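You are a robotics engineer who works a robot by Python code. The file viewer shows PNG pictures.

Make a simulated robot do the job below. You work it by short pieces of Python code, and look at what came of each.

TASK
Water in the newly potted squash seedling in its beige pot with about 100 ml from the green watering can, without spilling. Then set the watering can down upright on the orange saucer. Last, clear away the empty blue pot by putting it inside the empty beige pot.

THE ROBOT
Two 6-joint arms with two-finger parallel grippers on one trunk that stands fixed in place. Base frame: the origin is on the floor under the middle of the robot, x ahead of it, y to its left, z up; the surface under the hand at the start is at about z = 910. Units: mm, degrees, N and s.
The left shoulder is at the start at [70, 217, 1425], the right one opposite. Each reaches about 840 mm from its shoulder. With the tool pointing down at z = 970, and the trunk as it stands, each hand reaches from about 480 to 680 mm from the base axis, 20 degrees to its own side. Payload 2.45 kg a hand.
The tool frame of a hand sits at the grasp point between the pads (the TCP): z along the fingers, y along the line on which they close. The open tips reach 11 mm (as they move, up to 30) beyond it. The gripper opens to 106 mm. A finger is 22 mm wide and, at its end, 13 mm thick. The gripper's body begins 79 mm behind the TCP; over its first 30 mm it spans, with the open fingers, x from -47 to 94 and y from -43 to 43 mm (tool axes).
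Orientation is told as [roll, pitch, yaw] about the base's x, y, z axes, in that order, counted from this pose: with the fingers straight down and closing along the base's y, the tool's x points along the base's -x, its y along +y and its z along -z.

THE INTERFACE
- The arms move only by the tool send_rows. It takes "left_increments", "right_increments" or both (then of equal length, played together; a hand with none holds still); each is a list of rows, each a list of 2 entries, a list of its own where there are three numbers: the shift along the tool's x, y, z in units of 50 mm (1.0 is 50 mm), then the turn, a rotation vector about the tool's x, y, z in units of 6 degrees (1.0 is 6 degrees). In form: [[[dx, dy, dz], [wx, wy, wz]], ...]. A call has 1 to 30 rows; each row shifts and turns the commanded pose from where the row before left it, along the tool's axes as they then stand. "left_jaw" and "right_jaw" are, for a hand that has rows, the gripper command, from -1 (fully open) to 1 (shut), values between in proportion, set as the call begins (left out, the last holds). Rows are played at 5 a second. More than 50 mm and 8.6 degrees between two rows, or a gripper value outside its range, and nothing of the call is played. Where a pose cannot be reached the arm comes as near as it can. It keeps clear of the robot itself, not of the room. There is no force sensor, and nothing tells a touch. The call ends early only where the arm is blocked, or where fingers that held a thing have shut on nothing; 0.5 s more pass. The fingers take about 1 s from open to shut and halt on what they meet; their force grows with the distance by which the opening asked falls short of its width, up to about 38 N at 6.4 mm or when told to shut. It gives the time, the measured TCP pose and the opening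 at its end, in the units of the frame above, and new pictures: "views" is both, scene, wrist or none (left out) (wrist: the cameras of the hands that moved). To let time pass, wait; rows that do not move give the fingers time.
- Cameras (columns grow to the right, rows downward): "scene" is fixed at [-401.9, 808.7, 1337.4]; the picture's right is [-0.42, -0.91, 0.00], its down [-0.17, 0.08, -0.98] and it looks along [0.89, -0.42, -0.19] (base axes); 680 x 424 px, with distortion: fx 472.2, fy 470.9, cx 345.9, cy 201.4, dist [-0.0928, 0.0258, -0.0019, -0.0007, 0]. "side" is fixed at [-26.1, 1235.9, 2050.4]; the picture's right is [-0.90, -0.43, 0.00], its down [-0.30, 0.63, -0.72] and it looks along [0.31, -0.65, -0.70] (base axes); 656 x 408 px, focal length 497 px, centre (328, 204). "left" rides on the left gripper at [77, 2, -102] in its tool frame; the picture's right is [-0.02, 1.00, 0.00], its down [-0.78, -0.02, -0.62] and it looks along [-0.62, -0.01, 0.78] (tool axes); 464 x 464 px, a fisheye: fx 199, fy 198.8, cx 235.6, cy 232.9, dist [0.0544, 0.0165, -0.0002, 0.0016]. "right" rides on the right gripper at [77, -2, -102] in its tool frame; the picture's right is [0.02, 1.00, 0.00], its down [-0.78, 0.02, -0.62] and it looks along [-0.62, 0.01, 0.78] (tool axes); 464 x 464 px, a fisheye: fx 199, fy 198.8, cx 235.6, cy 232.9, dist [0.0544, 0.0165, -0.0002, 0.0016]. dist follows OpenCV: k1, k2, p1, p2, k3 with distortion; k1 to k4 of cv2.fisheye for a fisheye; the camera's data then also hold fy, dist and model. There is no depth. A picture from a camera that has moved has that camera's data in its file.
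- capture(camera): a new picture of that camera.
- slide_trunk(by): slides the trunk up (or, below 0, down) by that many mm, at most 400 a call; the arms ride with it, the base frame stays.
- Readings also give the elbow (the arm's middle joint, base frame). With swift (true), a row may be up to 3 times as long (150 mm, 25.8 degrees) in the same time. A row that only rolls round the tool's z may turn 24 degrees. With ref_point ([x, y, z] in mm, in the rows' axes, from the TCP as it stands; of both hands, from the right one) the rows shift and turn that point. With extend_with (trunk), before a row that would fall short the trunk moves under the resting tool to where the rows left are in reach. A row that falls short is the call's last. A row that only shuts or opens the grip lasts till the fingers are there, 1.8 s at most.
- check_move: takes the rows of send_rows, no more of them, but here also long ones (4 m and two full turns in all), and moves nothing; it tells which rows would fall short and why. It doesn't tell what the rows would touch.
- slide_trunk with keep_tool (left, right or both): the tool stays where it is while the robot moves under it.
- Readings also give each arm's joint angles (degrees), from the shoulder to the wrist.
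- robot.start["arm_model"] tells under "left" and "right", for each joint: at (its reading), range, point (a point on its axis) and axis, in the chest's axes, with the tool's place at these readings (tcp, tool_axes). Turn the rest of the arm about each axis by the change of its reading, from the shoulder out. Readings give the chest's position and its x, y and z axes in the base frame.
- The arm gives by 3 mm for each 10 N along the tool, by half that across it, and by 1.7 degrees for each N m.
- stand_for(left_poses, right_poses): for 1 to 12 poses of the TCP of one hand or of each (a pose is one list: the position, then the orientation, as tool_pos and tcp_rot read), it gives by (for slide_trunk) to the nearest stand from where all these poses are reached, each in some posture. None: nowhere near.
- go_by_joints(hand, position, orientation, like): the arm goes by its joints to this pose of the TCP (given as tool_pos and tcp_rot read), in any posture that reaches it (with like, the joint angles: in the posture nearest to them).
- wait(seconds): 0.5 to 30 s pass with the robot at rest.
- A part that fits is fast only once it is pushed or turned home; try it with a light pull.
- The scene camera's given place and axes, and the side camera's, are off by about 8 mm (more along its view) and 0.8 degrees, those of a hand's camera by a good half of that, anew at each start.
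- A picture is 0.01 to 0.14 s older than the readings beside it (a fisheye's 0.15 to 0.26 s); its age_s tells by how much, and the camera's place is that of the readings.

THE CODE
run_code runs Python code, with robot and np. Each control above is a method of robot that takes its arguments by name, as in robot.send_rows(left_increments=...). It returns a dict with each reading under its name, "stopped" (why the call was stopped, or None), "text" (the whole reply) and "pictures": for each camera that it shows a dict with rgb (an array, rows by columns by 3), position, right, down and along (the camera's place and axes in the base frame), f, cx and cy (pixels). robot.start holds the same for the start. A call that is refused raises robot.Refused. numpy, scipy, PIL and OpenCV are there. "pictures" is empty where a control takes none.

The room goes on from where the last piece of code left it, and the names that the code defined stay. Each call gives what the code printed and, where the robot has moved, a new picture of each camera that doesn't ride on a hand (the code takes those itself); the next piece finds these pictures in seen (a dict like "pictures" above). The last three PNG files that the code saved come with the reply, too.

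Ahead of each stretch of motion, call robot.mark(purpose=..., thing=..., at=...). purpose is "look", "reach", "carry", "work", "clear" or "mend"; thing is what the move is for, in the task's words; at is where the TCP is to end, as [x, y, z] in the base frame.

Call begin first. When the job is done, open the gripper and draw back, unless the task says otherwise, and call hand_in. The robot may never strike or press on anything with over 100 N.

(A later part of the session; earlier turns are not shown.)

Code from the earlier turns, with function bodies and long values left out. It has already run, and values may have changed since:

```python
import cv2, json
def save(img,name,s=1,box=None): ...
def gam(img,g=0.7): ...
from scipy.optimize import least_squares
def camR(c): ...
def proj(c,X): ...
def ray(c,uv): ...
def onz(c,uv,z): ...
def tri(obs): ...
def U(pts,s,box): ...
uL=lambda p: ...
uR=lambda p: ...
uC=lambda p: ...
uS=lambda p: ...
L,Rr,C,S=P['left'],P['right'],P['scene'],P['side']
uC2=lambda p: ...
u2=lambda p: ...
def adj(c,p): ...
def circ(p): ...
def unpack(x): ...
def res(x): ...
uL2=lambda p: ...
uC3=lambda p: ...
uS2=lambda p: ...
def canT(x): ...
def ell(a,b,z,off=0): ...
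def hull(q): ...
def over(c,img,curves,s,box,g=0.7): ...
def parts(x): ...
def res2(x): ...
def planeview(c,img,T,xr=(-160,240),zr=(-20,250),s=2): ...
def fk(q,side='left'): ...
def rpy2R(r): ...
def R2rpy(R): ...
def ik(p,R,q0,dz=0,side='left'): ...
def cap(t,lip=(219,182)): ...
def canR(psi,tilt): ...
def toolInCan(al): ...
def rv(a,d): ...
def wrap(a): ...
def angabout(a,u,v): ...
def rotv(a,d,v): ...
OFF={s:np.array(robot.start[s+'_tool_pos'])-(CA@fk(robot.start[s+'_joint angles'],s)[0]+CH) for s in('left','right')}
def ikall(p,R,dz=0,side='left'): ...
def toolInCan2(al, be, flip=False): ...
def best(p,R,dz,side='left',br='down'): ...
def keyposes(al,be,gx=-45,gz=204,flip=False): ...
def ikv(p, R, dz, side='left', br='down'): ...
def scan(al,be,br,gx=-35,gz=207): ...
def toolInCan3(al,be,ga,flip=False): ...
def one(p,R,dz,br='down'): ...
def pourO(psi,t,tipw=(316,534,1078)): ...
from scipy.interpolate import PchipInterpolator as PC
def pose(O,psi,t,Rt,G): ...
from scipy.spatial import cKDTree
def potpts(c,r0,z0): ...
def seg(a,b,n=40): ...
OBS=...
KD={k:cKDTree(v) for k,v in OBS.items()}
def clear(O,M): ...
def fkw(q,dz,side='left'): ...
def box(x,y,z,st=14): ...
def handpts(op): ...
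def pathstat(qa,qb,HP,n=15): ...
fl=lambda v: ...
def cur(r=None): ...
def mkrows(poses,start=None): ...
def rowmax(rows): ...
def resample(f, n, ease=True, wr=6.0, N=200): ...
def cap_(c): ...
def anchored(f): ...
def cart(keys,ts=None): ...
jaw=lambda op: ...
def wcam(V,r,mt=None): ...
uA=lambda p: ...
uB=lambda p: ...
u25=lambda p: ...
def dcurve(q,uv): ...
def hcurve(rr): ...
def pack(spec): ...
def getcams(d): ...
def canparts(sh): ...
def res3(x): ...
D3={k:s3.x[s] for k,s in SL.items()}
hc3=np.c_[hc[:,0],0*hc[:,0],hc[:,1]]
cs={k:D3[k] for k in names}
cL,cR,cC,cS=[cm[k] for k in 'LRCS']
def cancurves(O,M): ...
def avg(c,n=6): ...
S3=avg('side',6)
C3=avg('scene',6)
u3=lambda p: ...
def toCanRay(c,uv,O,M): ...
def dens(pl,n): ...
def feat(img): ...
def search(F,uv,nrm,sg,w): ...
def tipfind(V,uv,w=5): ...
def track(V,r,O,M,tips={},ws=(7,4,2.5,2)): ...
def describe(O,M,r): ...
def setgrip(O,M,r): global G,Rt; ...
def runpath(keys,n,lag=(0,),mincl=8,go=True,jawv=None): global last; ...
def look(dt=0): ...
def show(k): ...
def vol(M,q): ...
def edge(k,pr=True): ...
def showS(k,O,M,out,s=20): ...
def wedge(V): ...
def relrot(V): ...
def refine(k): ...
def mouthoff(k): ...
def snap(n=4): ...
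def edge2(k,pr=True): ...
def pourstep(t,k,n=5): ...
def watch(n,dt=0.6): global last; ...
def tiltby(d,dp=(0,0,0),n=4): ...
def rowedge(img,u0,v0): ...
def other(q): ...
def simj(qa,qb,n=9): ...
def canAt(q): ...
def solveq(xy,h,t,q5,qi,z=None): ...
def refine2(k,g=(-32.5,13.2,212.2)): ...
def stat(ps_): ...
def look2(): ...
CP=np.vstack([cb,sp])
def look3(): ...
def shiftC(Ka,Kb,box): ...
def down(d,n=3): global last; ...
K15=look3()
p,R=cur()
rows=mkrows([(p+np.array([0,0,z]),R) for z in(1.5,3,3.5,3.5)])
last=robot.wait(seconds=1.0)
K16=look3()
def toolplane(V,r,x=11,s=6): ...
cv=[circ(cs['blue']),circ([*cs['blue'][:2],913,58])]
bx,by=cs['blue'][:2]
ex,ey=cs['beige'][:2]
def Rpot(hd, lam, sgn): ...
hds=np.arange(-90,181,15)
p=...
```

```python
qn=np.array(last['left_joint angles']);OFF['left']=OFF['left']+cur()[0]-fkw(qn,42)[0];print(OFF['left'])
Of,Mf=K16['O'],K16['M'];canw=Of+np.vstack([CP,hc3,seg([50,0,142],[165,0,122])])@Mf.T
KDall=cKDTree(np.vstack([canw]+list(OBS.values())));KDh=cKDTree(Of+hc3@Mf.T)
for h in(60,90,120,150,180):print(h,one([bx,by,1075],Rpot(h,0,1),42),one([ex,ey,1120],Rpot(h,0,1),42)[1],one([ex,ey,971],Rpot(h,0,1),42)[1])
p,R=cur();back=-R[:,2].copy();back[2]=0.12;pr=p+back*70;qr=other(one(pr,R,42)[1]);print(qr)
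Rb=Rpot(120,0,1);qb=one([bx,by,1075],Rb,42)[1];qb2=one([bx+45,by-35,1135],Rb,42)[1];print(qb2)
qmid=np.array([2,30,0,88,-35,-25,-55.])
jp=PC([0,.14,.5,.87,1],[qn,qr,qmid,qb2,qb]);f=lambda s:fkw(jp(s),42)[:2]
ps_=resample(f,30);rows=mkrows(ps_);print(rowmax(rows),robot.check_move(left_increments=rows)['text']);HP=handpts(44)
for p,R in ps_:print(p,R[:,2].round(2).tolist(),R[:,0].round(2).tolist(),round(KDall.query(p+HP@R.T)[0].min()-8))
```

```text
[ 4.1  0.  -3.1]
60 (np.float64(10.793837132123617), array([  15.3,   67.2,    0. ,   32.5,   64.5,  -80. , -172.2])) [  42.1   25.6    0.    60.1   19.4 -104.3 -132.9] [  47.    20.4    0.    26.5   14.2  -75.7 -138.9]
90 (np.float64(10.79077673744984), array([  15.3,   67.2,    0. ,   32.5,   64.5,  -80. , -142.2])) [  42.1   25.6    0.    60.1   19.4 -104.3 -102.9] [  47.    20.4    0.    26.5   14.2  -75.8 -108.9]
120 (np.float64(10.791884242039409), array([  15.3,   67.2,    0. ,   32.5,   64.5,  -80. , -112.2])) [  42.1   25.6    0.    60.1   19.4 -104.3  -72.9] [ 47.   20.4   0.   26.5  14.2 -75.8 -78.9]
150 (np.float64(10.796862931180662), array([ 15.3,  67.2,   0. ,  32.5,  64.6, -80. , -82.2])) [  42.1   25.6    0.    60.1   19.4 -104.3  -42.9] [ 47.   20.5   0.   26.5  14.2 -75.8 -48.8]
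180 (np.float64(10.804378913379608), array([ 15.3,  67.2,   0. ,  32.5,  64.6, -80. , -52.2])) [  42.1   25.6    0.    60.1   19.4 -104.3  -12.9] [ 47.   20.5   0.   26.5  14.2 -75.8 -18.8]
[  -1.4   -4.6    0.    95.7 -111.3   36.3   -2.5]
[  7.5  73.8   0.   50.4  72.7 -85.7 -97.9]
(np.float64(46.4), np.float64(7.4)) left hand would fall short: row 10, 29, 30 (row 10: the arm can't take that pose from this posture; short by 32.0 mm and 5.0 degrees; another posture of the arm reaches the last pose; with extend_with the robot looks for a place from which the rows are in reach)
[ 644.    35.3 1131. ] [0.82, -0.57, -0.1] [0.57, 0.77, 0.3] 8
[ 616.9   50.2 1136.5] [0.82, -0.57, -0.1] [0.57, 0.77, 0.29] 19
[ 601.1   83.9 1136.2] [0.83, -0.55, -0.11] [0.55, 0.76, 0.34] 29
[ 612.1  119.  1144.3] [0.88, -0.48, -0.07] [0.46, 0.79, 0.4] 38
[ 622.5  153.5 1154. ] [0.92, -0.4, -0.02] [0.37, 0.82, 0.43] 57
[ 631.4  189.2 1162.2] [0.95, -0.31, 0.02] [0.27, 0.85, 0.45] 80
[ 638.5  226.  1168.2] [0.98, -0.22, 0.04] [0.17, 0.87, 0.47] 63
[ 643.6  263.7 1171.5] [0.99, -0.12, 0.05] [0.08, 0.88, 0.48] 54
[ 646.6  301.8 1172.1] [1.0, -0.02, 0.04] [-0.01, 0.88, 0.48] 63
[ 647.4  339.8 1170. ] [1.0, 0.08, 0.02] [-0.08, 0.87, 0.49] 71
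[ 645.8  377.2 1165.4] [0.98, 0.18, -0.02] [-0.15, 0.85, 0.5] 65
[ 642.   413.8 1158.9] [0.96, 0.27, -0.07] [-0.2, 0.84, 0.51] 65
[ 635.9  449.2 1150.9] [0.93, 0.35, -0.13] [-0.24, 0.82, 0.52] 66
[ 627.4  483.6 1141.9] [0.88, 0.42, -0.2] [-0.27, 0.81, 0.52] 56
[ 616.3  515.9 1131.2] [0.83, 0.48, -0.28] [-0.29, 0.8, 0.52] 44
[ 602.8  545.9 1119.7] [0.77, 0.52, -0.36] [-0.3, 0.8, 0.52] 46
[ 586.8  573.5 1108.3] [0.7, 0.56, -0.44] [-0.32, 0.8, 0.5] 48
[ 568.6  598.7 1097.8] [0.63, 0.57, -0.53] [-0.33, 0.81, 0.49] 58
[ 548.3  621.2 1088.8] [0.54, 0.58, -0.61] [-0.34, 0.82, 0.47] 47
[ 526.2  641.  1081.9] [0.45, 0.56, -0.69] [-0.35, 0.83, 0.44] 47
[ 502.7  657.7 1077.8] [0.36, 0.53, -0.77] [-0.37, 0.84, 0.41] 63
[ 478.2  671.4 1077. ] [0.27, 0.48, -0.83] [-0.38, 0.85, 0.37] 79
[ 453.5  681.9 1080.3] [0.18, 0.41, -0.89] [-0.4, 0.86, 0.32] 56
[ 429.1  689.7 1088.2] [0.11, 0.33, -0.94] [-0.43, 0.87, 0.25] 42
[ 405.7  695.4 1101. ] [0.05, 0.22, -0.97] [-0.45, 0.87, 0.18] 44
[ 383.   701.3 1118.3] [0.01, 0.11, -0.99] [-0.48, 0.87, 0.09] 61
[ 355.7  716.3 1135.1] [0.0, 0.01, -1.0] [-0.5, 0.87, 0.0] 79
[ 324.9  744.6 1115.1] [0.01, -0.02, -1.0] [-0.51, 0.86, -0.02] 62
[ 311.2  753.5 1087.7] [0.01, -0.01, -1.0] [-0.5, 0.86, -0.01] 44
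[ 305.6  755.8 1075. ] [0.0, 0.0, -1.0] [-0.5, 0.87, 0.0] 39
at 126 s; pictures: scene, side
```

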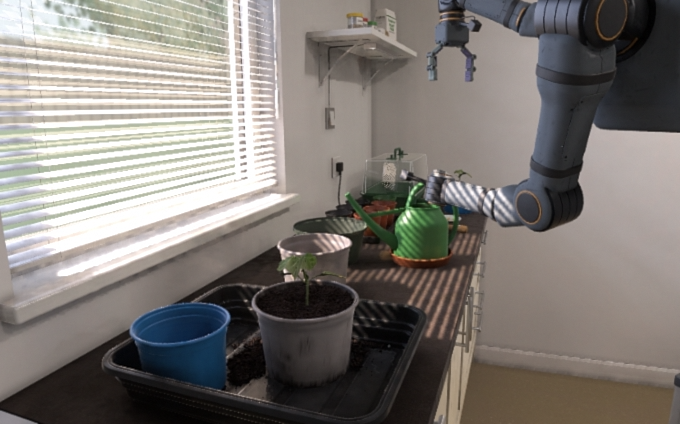

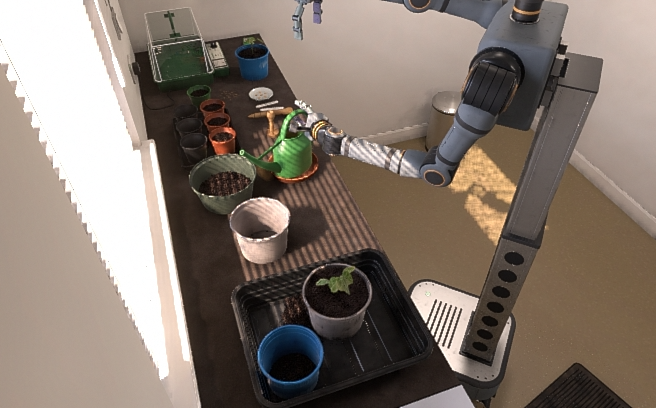

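```python
Rb=Rpot(135,0,1);qb=one([bx,by,1105],Rb,42)[1];qb2=one([bx+55,by-40,1150],Rb,42)[1];print(qb,qb2)
qx=np.array([-12,10,0,112,-100,-2,-14.]);qy=np.array([-10,34,0,112,-55,-38,-35.]);qz=np.array([2,58,0,88,20,-66,-62.])
jp=PC([0,.12,.32,.52,.74,.92,1],[qn,qr,qx,qy,qz,qb2,qb]);f=lambda s:fkw(jp(s),42)[:2]
ps_=resample(f,30);rows=mkrows(ps_);print(rowmax(rows),robot.check_move(left_increments=rows)['text'])
for p,R in ps_:print(p,R[:,2].round(2).tolist(),R[:,0].round(2).tolist(),round(KDall.query(p+HP@R.T)[0].min()-8))
base=resample(f,24,False)
print(robot.check_move(left_increments=mkrows(base+[(np.array([bx,by,z]),Rb) for z in(1095,1085,1075,1065,1055,1045)]))['text'])
print(robot.check_move(left_increments=mkrows(base+[(np.array([450,620,1120]),Rb)]+[(np.array([ex,ey,z]),Rb) for z in(1120,1030,1000,985,970)]))['text'])
```

```text
[  7.8  72.4   0.   39.1  72.7 -81.5 -93.4] [ 10.5  73.6   0.   51.6  70.7 -88.3 -81.6]
(np.float64(46.8), np.float64(8.1)) left hand would fall short: row 8 (row 8: the arm can't take that pose from this posture; short by 4.0 mm and 1.0 degrees; another posture of the arm reaches the last pose; with extend_with the robot looks for a place from which the rows are in reach)
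[ 643.1   36.4 1129.2] [0.82, -0.57, -0.11] [0.57, 0.76, 0.3] 7
[ 615.6   54.7 1132.5] [0.81, -0.57, -0.11] [0.57, 0.77, 0.29] 20
[ 591.3   86.3 1144.8] [0.84, -0.53, -0.1] [0.53, 0.77, 0.35] 42
[ 587.7  116.3 1162.8] [0.89, -0.45, -0.05] [0.43, 0.8, 0.42] 64
[ 586.1  145.2 1181.4] [0.93, -0.36, 0.0] [0.32, 0.83, 0.46] 84
[ 584.   174.2 1199.9] [0.96, -0.26, 0.06] [0.2, 0.85, 0.5] 114
[ 581.2  204.  1217.4] [0.98, -0.16, 0.12] [0.08, 0.85, 0.52] 142
[ 578.5  235.9 1232.3] [0.98, -0.06, 0.17] [-0.04, 0.84, 0.54] 144
[ 577.7  271.8 1243.8] [0.98, 0.04, 0.21] [-0.15, 0.82, 0.55] 151
[ 576.4  310.7 1254.4] [0.96, 0.15, 0.23] [-0.25, 0.8, 0.54] 150
[ 575.3  350.9 1261.5] [0.94, 0.25, 0.22] [-0.33, 0.79, 0.52] 148
[ 574.4  390.1 1263.4] [0.92, 0.35, 0.18] [-0.39, 0.78, 0.5] 148
[ 573.5  425.5 1259.9] [0.89, 0.44, 0.1] [-0.43, 0.76, 0.48] 150
[ 574.2  456.3 1247.3] [0.86, 0.5, -0.0] [-0.44, 0.76, 0.48] 147
[ 574.6  484.8 1229.5] [0.83, 0.55, -0.12] [-0.44, 0.76, 0.47] 139
[ 572.7  512.3 1210.8] [0.78, 0.59, -0.23] [-0.44, 0.77, 0.47] 122
[ 567.7  539.  1192.7] [0.72, 0.61, -0.34] [-0.44, 0.77, 0.46] 109
[ 559.5  564.8 1176. ] [0.65, 0.62, -0.45] [-0.44, 0.78, 0.45] 105
[ 547.8  589.1 1161.3] [0.56, 0.62, -0.55] [-0.44, 0.79, 0.43] 110
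[ 532.6  611.7 1149.2] [0.48, 0.6, -0.64] [-0.45, 0.79, 0.41] 106
[ 514.   631.8 1140.2] [0.38, 0.57, -0.73] [-0.46, 0.8, 0.38] 101
[ 492.8  649.7 1134.8] [0.28, 0.52, -0.81] [-0.48, 0.8, 0.34] 107
[ 470.3  664.8 1133.2] [0.2, 0.45, -0.87] [-0.52, 0.8, 0.3] 107
[ 447.1  677.2 1135.2] [0.12, 0.36, -0.93] [-0.56, 0.79, 0.24] 93
[ 423.8  687.4 1140.7] [0.06, 0.26, -0.96] [-0.6, 0.78, 0.17] 88
[ 400.   696.7 1148.3] [0.02, 0.14, -0.99] [-0.65, 0.75, 0.09] 91
[ 372.4  709.1 1153.1] [0.01, 0.03, -1.0] [-0.7, 0.72, 0.02] 95
[ 336.2  733.1 1135.6] [-0.0, -0.02, -1.0] [-0.72, 0.7, -0.01] 80
[ 314.8  749.6 1115.6] [-0.0, -0.01, -1.0] [-0.71, 0.7, -0.01] 66
[ 305.6  755.8 1105. ] [0.0, 0.0, -1.0] [-0.71, 0.71, 0.0] 60
left hand would fall short: row 6, 30 (row 6: the arm can't take that pose from this posture; short by 6.0 mm and 1.0 degrees; the last pose is in reach with the trunk moved by -50.0 mm; with extend_with the robot looks for a place from which the rows are in reach)
left hand would fall short: row 6 (row 6: the arm can't take that pose from this posture; short by 6.0 mm and 1.0 degrees; another posture of the arm reaches the last pose; with extend_with the robot looks for a place from which the rows are in reach)
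at 130 s; pictures: scene, side
```

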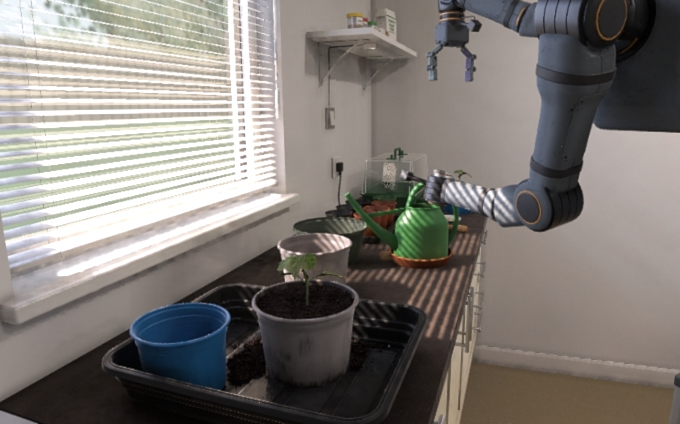

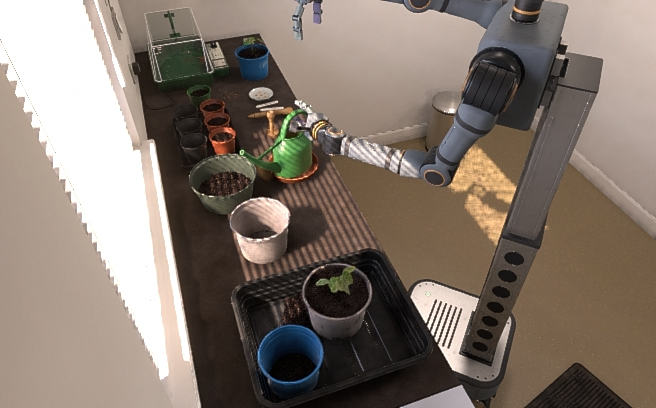

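```python
qb=one([bx,by,1072],Rb,42)[1];qb2=one([bx+50,by-35,1135],Rb,42)[1];found=None
p,R=cur();rows0=mkrows([(p+back*d,R) for d in(6,22,44,66)]);st=(p+back*66,R);qr=other(one(*st,42)[1])
for q5x,q7x in((-105,-10),(-100,-14),(-108,-8),(-95,-18),(-111,-5)):
    qx=np.array([-13,10,0,110,q5x,-2,q7x]);qy=np.array([-13,34,0,110,-58,-38,-33.]);qz=np.array([0,58,0,88,18,-66,-60.])
    jp=PC([0,.24,.46,.70,.90,1],[qr,qx,qy,qz,qb2,qb]);f=lambda s:fkw(jp(s),42)[:2]
    full=resample(f,30);t=robot.check_move(left_increments=mkrows([st]+full[:-2]+full[-1:]))['text'];print(q5x,rowmax(mkrows(full,st)),t[:150])
    if t.startswith('every'): found=full;break
if found:
    print([round(KDall.query(p+HP@R.T)[0].min()-8) for p,R in found])
    robot.mark(purpose='clear',thing='green watering can',at=fl(st[0]))
    last=robot.send_rows(left_increments=rows0);print(last['left_tool_pos'],last['left_joint angles'])
    rows=mkrows(found,st);t=robot.check_move(left_increments=rows)['text'];print(t)
    if t.startswith('every'):
        robot.mark(purpose='reach',thing='empty blue pot',at=fl([bx,by,971]))
        last=robot.send_rows(left_increments=rows);print(last['text'])
        V17=avg('left',3);r17=last;save(over(wcam(V17,r17),V17['rgb'],[circ(cs['blue'])],3,(20,0,450,400),.6),'l.png')
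```

```text
-105 (np.float64(46.0), np.float64(7.8)) left hand would fall short: row 8 (row 8: the arm can't take that pose from this posture; short by 11.0 mm and 2.0 degrees; another posture of the arm
-100 (np.float64(45.8), np.float64(7.7)) left hand would fall short: row 8 (row 8: the arm can't take that pose from this posture; short by 9.0 mm and 2.0 degrees; another posture of the arm 
-108 (np.float64(46.2), np.float64(7.8)) left hand would fall short: row 8 (row 8: the arm can't take that pose from this posture; short by 11.0 mm and 2.0 degrees; another posture of the arm
-95 (np.float64(45.7), np.float64(7.7)) left hand would fall short: row 8 (row 8: the arm can't take that pose from this posture; short by 9.0 mm and 2.0 degrees; another posture of the arm 
-111 (np.float64(46.3), np.float64(7.8)) left hand would fall short: row 8 (row 8: the arm can't take that pose from this posture; short by 14.0 mm and 3.0 degrees; another posture of the arm
at 134 s; pictures: scene, side
```

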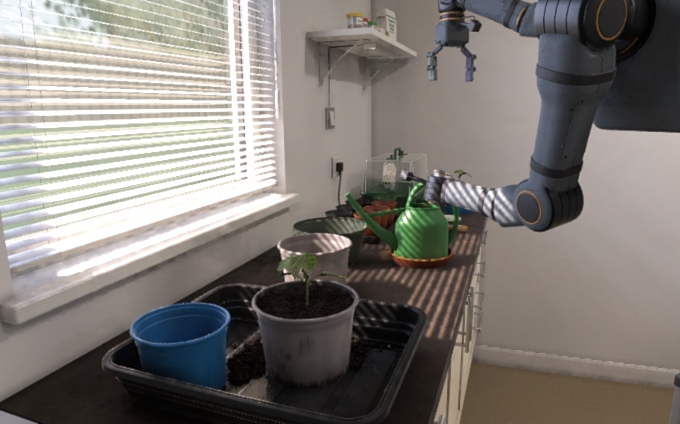

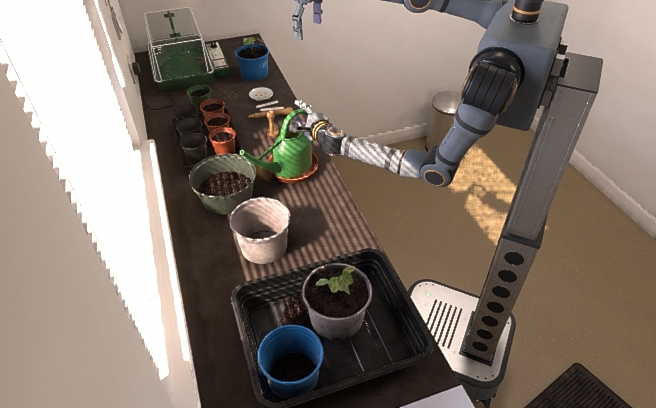

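```python
qx=np.array([-13,10,0,110,-103,-2,-12.]);jp=PC([0,.24,.46,.70,.90,1],[qr,qx,qy,qz,qb2,qb])
def fb(b):
    def f(s):
        p,R,_=fkw(jp(s),42);Q=rv([0,1,0],b*np.sin(np.pi*min(s/.48,1))**2);w=p-217*R[:,2];return w+Q@(p-w),Q@R
    return f
good=[]
for b in np.arange(-2,2.1,.5):
    full=resample(fb(b),30);t=robot.check_move(left_increments=mkrows([st]+full[:-2]+full[-1:]))['text'];print(b,t[:130])
    if t.startswith('every'):good.append(b)
if good:
    print([round(KDall.query(p+HP@R.T)[0].min()-8) for p,R in full])
    robot.mark(purpose='clear',thing='green watering can',at=fl(st[0]))
    last=robot.send_rows(left_increments=rows0);print(last['left_tool_pos'],last['left_joint angles'])
    rows=mkrows(resample(fb(np.median(good)),30),st);t=robot.check_move(left_increments=rows)['text'];print(t)
    if t.startswith('every'):
        robot.mark(purpose='reach',thing='empty blue pot',at=fl([bx,by,971]))
        last=robot.send_rows(left_increments=rows);print(last['text'])
        V17=avg('left',3);r17=last;save(over(wcam(V17,r17),V17['rgb'],[circ(cs['blue'])],3,(20,0,450,400),.6),'l.png')
```

```text
-2.0 left hand would fall short: row 8, 9, 10, 11, 12, 13, 14, 15, 16, 17, 18, 19, 20, 21, 22, 23, 24, 25, 26, 27, 28, 29, 30 (row 8: t
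-1.5 left hand would fall short: row 8, 9, 10, 11, 12, 13, 14, 15, 16, 17, 18, 19, 20, 21, 22, 23, 24, 25, 26, 27, 28, 29, 30 (row 8: t
-1.0 left hand would fall short: row 8, 9, 10, 11, 12 (row 8: the arm can't take that pose from this posture; short by 17.0 mm and 3.0 
-0.5 left hand would fall short: row 8, 9, 10 (row 8: the arm can't take that pose from this posture; short by 15.0 mm and 3.0 degrees;
0.0 left hand would fall short: row 8 (row 8: the arm can't take that pose from this posture; short by 11.0 mm and 2.0 degrees; anothe
0.5 every row is in reach
1.0 every row is in reach
1.5 left hand would fall short: row 8, 9, 10, 11, 12, 13, 14 (row 8: the arm can't take that pose from this posture; short by 11.0 mm 
2.0 left hand would fall short: row 8, 9, 10, 11, 12, 13, 14, 15, 16, 17, 18, 19, 20, 21, 22, 23, 24, 25, 26, 27, 28, 29, 30 (row 8: t
[31, 38, 57, 84, 117, 128, 128, 127, 124, 121, 121, 119, 115, 109, 99, 94, 96, 104, 97, 94, 99, 97, 81, 71, 69, 74, 79, 57, 41, 37]
[601.9, 70.6, 1137.4] [-0.6, -4.9, 0.0, 94.8, -111.3, 36.2, -2.8]
every row is in reach
clock: 147.8
left_tool_pos: [310.0, 761.3, 1071.3]
left_tcp_rot: [0.0, -0.3, -45.3]
left_opening: 42.0
left_joint angles: [21.7, 65.2, 0.0, 27.7, 59.2, -79.9, -100.0]
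left_elbow: [145.5, 487.9, 1364.8]
right_tool_pos: [625.4, 15.0, 1419.2]
right_tcp_rot: [-0.1, 0.2, 0.0]
right_opening: 106.0
right_joint angles: [96.3, -21.9, 0.0, 19.7, 2.6, -115.5, 22.9]
right_elbow: [337.1, -103.6, 1526.1]
left joints allow a turn about the tool's z of: [70.0, -270.0]
trunk travel left (down, up): [-939.0, 1.0]
chest position: [3.6, 4.0, 1466.1]
chest axes: [[1.0, 0.0, -0.0027], [0.0, 1.0, -0.0026], [0.0027, 0.0026, 1.0]]
at 148 s; pictures: scene, side, l.png
```

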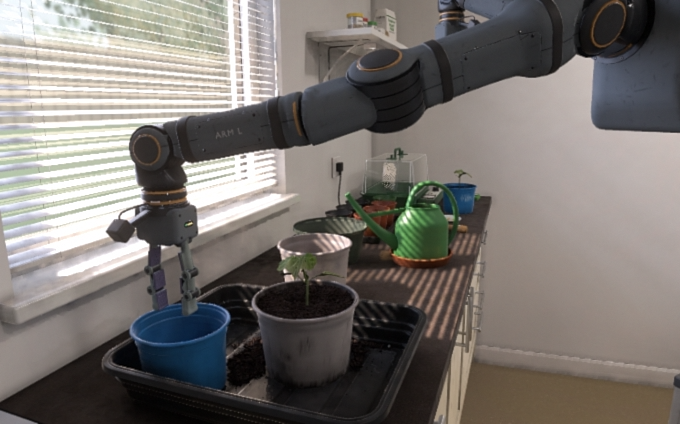

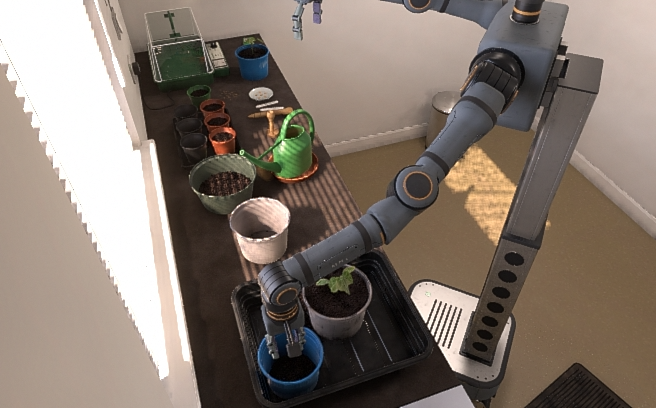

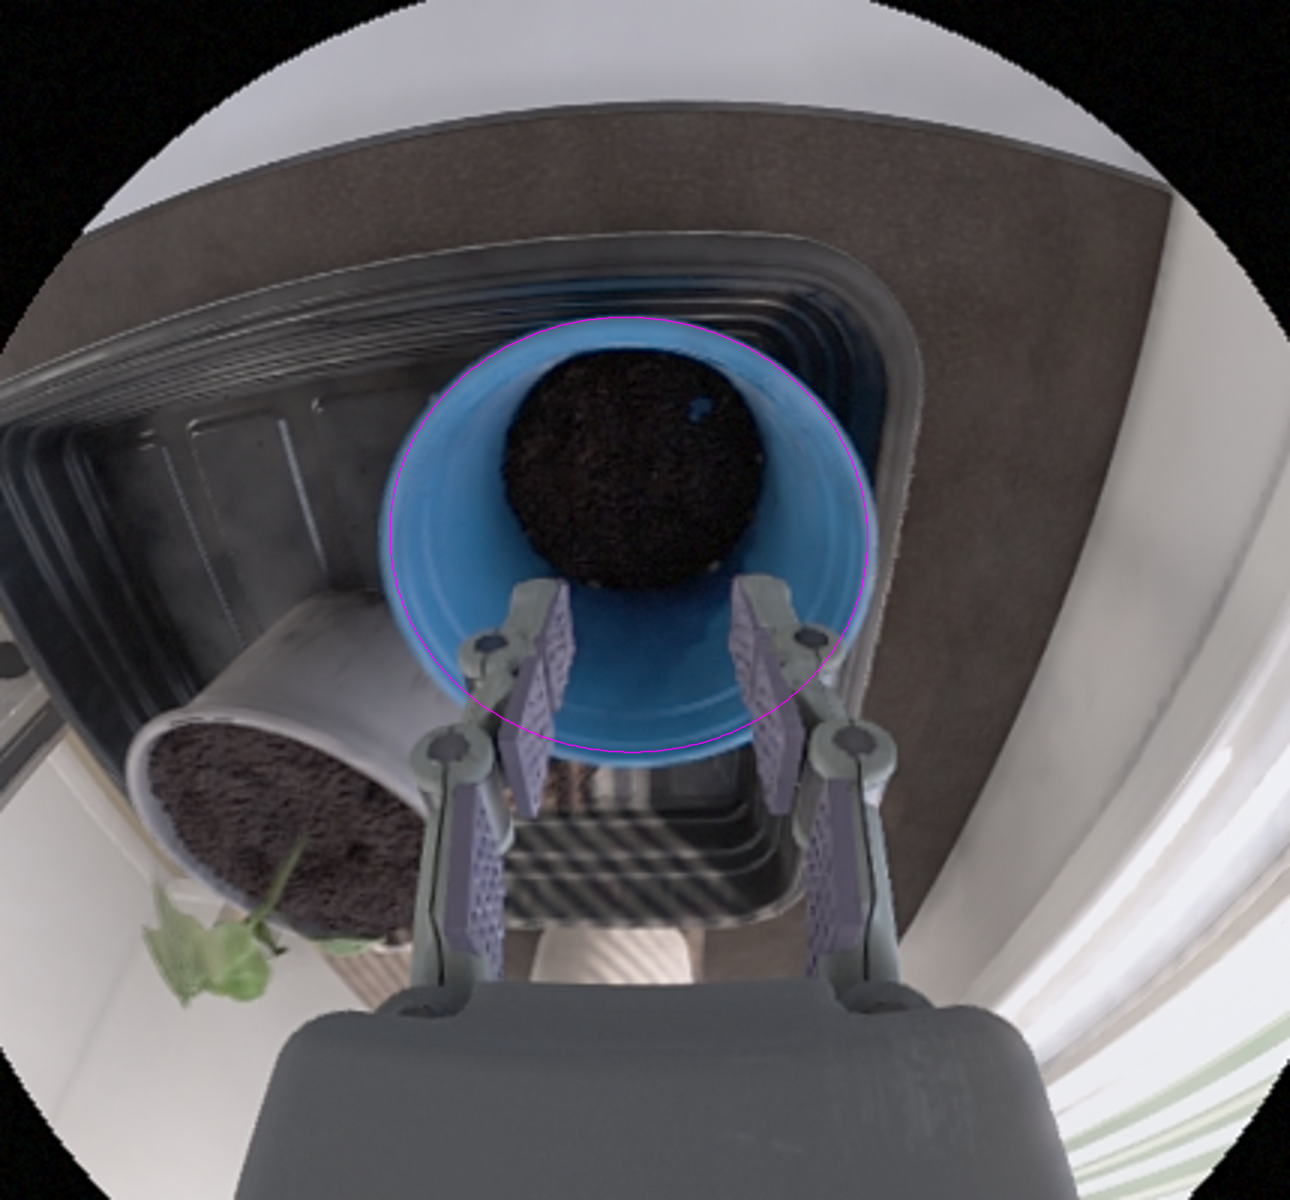

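```python
uv=U([(380,540),(405,440),(480,358),(560,323),(630,315),(720,332),(800,378),(860,460),(878,540),(860,630),(640,767),(570,760),(720,755),(440,685),(395,615)],3,(20,0));c=wcam(V17,r17)
s=least_squares(lambda p:np.r_[dcurve(proj(c,circ(p)),uv),(p[3]-74.8)/.5],[bx,by,1019,75]);bl=s.x;print(bl,abs(s.fun).max())
tg=np.array([bl[0],bl[1],1060.]);robot.mark(purpose='reach',thing='empty blue pot',at=fl([bl[0],bl[1],972]))
rows=mkrows(resample(cart([(tg,Rb)]),3));t=robot.check_move(left_increments=rows)['text'];print(t)
if t.startswith('every'):
    last=robot.send_rows(left_increments=rows,left_jaw=jaw(74));print(last['left_tool_pos'],last['left_tcp_rot'],last['left_opening'],last['left_joint angles'])
    if np.hypot(*(cur()[0][:2]-bl[:2]))<4:
        last=robot.slide_trunk(by=float(972-cur()[0][2]));print(last['text'])
    V18=avg('left',3);r18=last;save(over(wcam(V18,r18),V18['rgb'],[circ(bl)],2.5,(0,0,464,400),.6),'l.png')
```

```text
[ 307.6  754.3 1021.4   74.8] 0.7312648514263543
every row is in reach
[307.4, 754.0, 1059.1] [-0.2, 0.0, -44.9] 73.9 [16.4, 65.3, 0.0, 31.2, 62.8, -78.6, -97.4]
clock: 151.6
left_tool_pos: [307.5, 754.4, 971.3]
left_tcp_rot: [-0.1, 0.2, -44.8]
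left_opening: 73.9
left_joint angles: [15.8, 65.6, 0.0, 31.8, 63.2, -78.6, -96.9]
left_elbow: [132.7, 488.6, 1268.1]
right_tool_pos: [625.0, 16.0, 1332.7]
right_tcp_rot: [-0.1, 0.2, 0.0]
right_opening: 106.0
right_joint angles: [96.2, -22.0, 0.0, 20.1, 2.6, -115.8, 22.9]
right_elbow: [341.3, -105.2, 1438.9]
trunk travel left (down, up): [-852.0, 88.0]
chest position: [4.8, 3.7, 1378.5]
chest axes: [[1.0, 0.0, -0.0032], [0.0, 1.0, -0.003], [0.0032, 0.003, 1.0]]
at 152 s; pictures: scene, side, l.png
```

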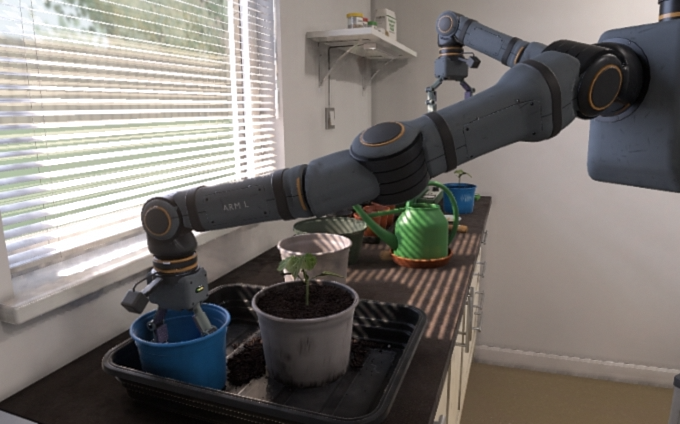

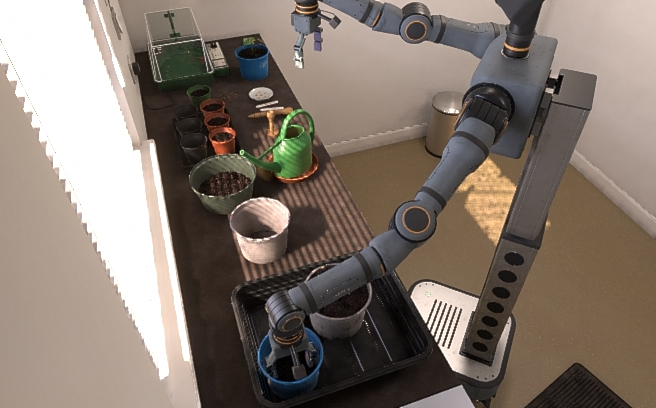

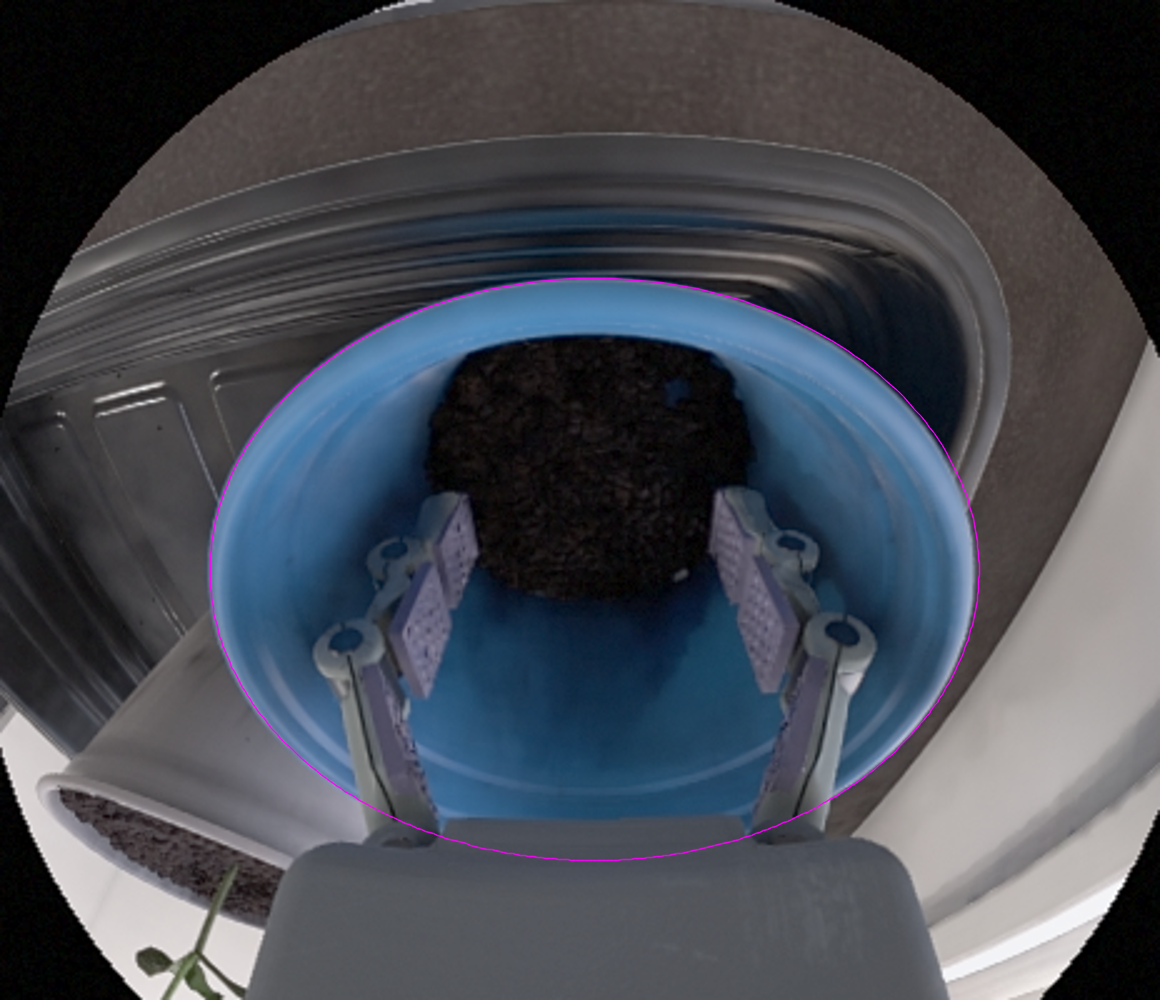

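```python
last=robot.send_rows(left_increments=[[[0,0,0],[0,0,0]]],left_jaw=jaw(98));print({k:last[k] for k in('stopped','left_tool_pos','left_tcp_rot','left_opening')})
V19=avg('left',3);r19=last;save(over(wcam(V19,r19),V19['rgb'],[circ(bl)],2.5,(0,0,464,400),.6),'l.png')
```

```text
{'stopped': None, 'left_tool_pos': [306.2, 754.8, 971.5], 'left_tcp_rot': [-0.2, 0.1, -44.8], 'left_opening': 92.3}
at 162 s; pictures: scene, side, l.png
```

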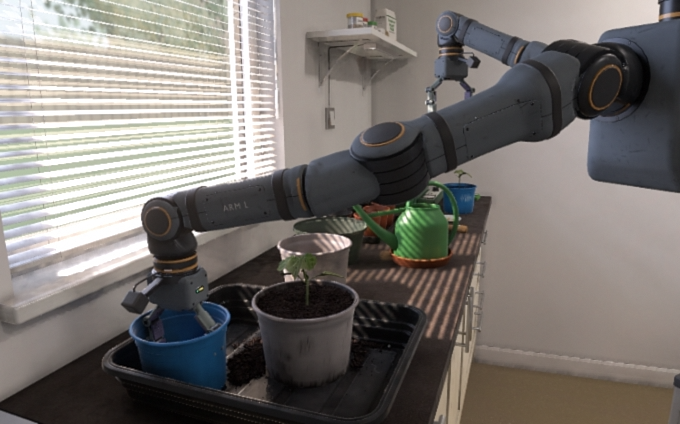

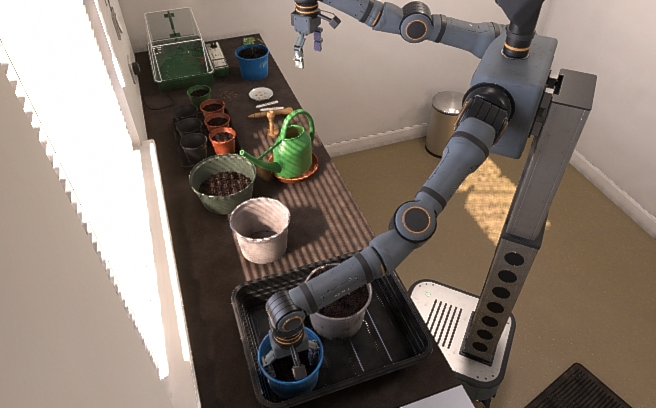

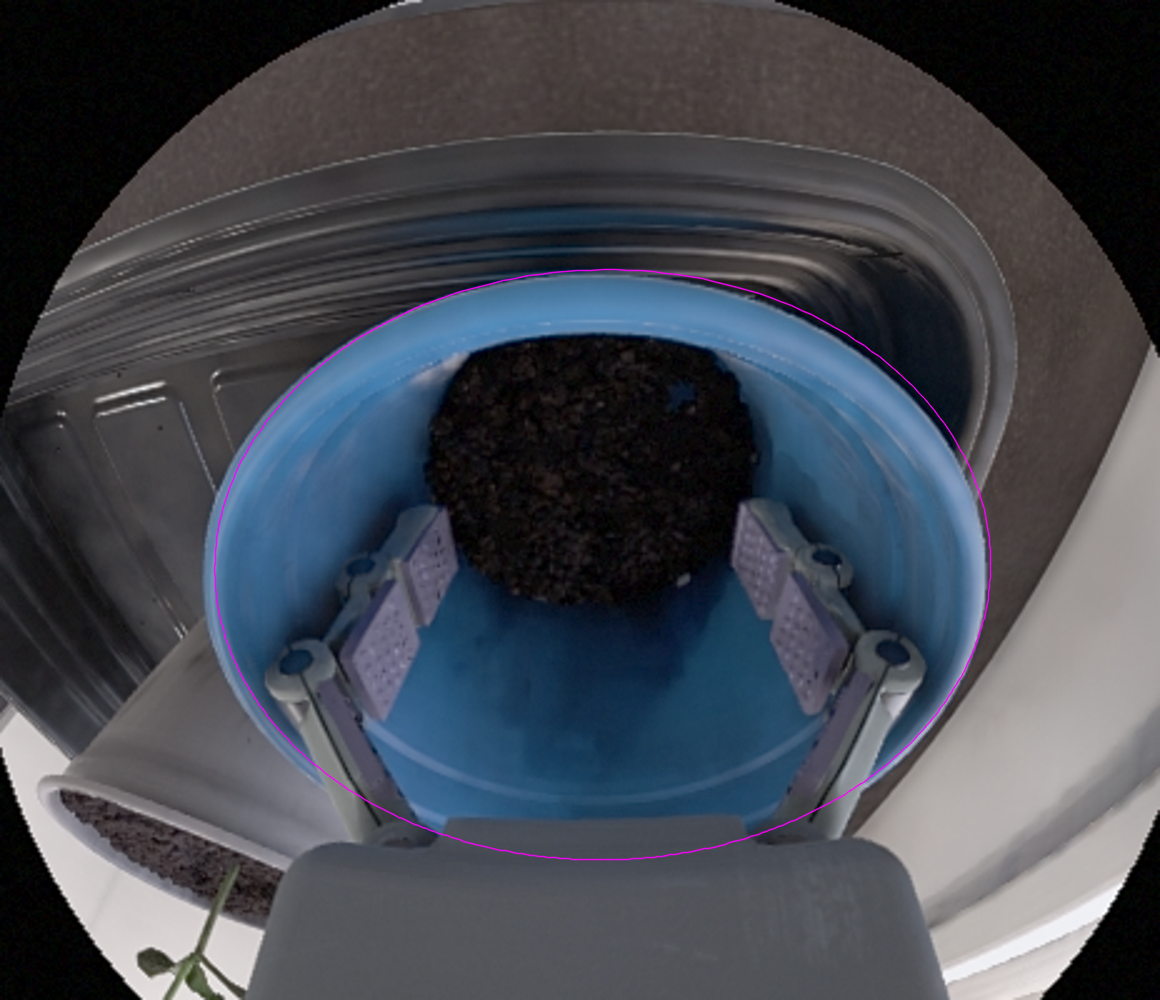

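```python
robot.mark(purpose='carry',thing='empty blue pot',at=fl([ex,ey,970]))
last=robot.slide_trunk(by=87);print({k:last[k] for k in('stopped','left_tool_pos','left_tcp_rot','left_opening','left_joint angles')})
V20=avg('left',3);r20=last;p,R=cur();p19,R19=cur(r19)
def carried(X): p,R=cur();return p+((X-p19)@R19)@R.T
save(over(wcam(V20,r20),V20['rgb'],[carried(circ(bl))],2.5,(0,0,464,400),.6),'l.png')
```

```text
{'stopped': None, 'left_tool_pos': [307.5, 754.1, 1058.0], 'left_tcp_rot': [-0.2, 0.1, -44.8], 'left_opening': 92.3, 'left_joint angles': [16.2, 65.3, 0.0, 31.3, 62.9, -78.6, -97.2]}
at 164 s; pictures: scene, side, l.png
```

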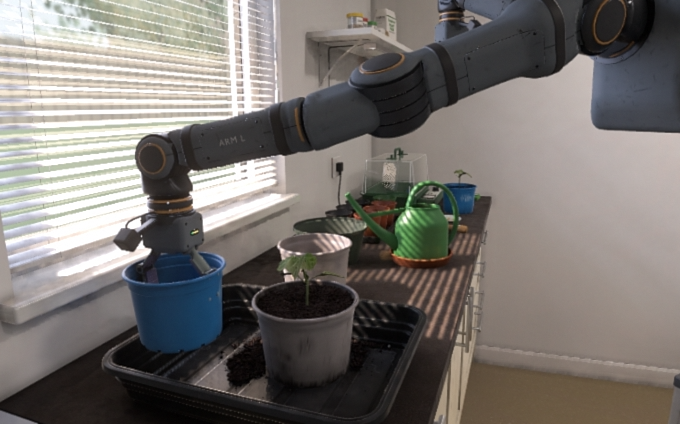

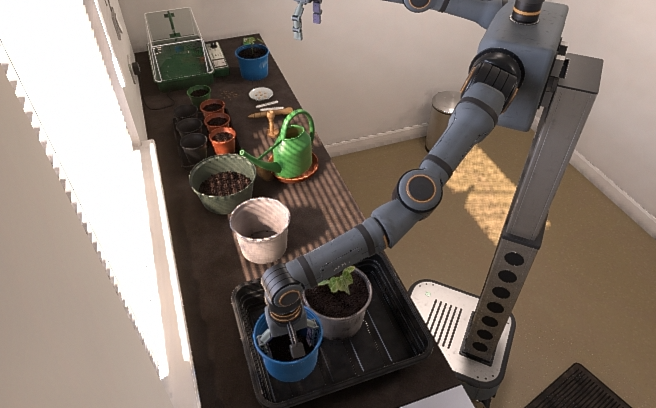

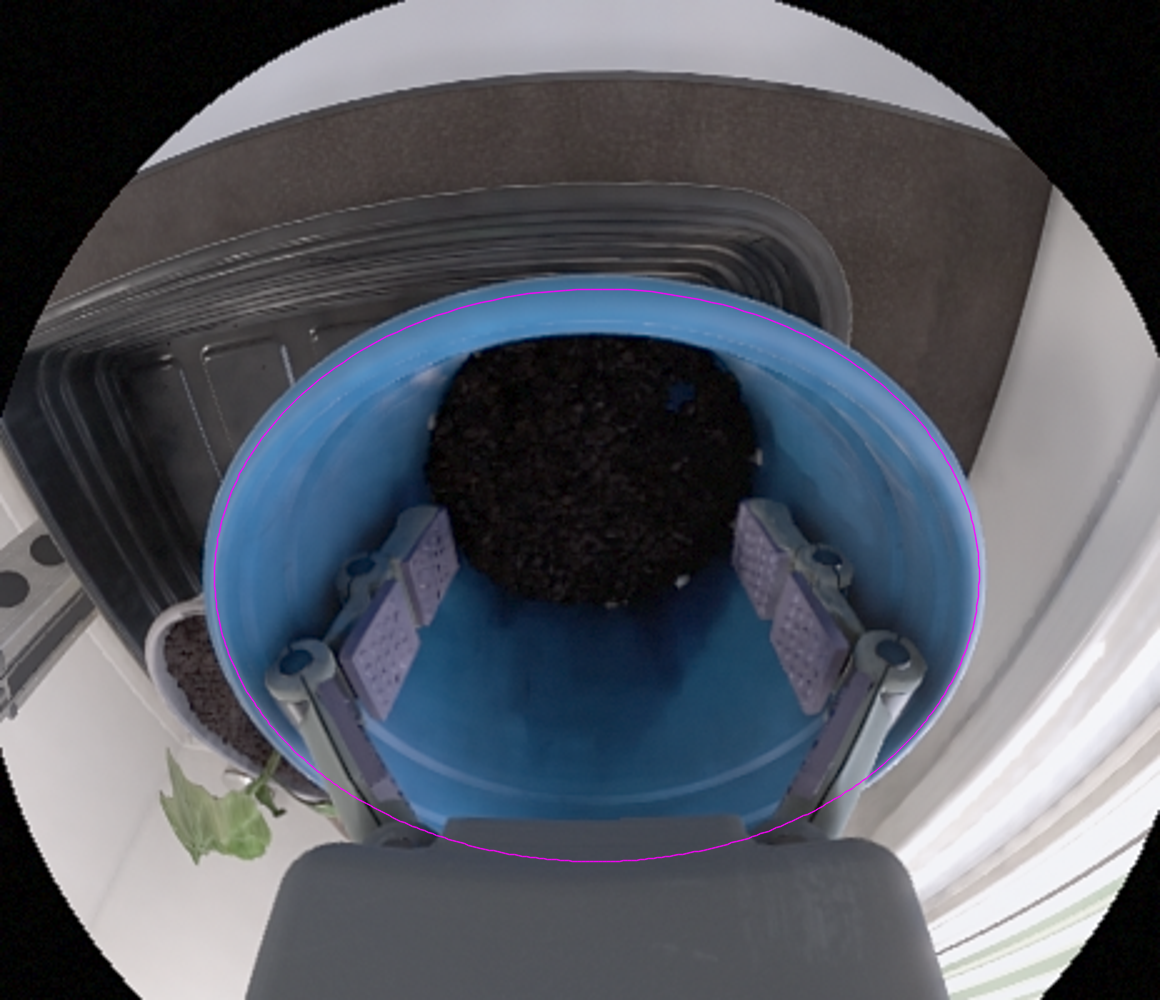

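```python
keys=[(np.array(v,float),Rb) for v in([345,742,1103],[475,625,1120],[ex,ey,1108])]
ps_=resample(cart(keys),17);rows=mkrows(ps_);t=robot.check_move(left_increments=mkrows(ps_+[(np.array([ex,ey,966.]),Rb)]))['text']
BP=np.vstack([circ([0,0,z,r_])[::8] for z,r_ in((-59,30),(-59,50),(-59,62),(-30,64),(0,66),(30,69),(50,75))])
cl={k:round(min(KD[k].query(p+BP)[0].min() for p,R in ps_)) for k in('seed','plant','tray','beige')};print(t,rowmax(rows),cl)
def lookB():
    K=dict(V=avg('left',2),C=avg('scene',3),S=avg('side',3),R=avg('right',2),r=last);p,R=cur()
    cv=[circ(cs['beige']),circ([p[0],p[1],p[2]+51,74.8]),circ([p[0],p[1],p[2]-57,61])]
    save(over(wcam(K['V'],last),K['V']['rgb'],cv[:1],2.2,(0,0,464,400),.6),'l.png')
    save(np.hstack([over(cC,K['C']['rgb'],cv,7,(262,165,368,290)),over(cS,K['S']['rgb'],cv,7,(205,145,310,270))]),'s.png')
    save(over(adj(K['R'],D3['mR']),K['R']['rgb'],cv,6,(330,80,464,210)),'r.png');return K
if t.startswith('every') and min(cl.values())>=12:
    last=robot.send_rows(left_increments=rows);print({k:last[k] for k in('stopped','left_tool_pos','left_tcp_rot','left_opening','left_joint angles')});K21=lookB()
```

```text
every row is in reach (np.float64(31.8), np.float64(0.1)) {'seed': 42, 'plant': 71, 'tray': 69, 'beige': 19}
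{'stopped': None, 'left_tool_pos': [582.0, 423.0, 1109.0], 'left_tcp_rot': [0.1, 0.3, -45.3], 'left_opening': 92.3, 'left_joint angles': [40.1, 25.2, 0.0, 61.7, 19.3, -103.5, -57.3]}
at 175 s; pictures: scene, side, l.png, s.png, r.png
```

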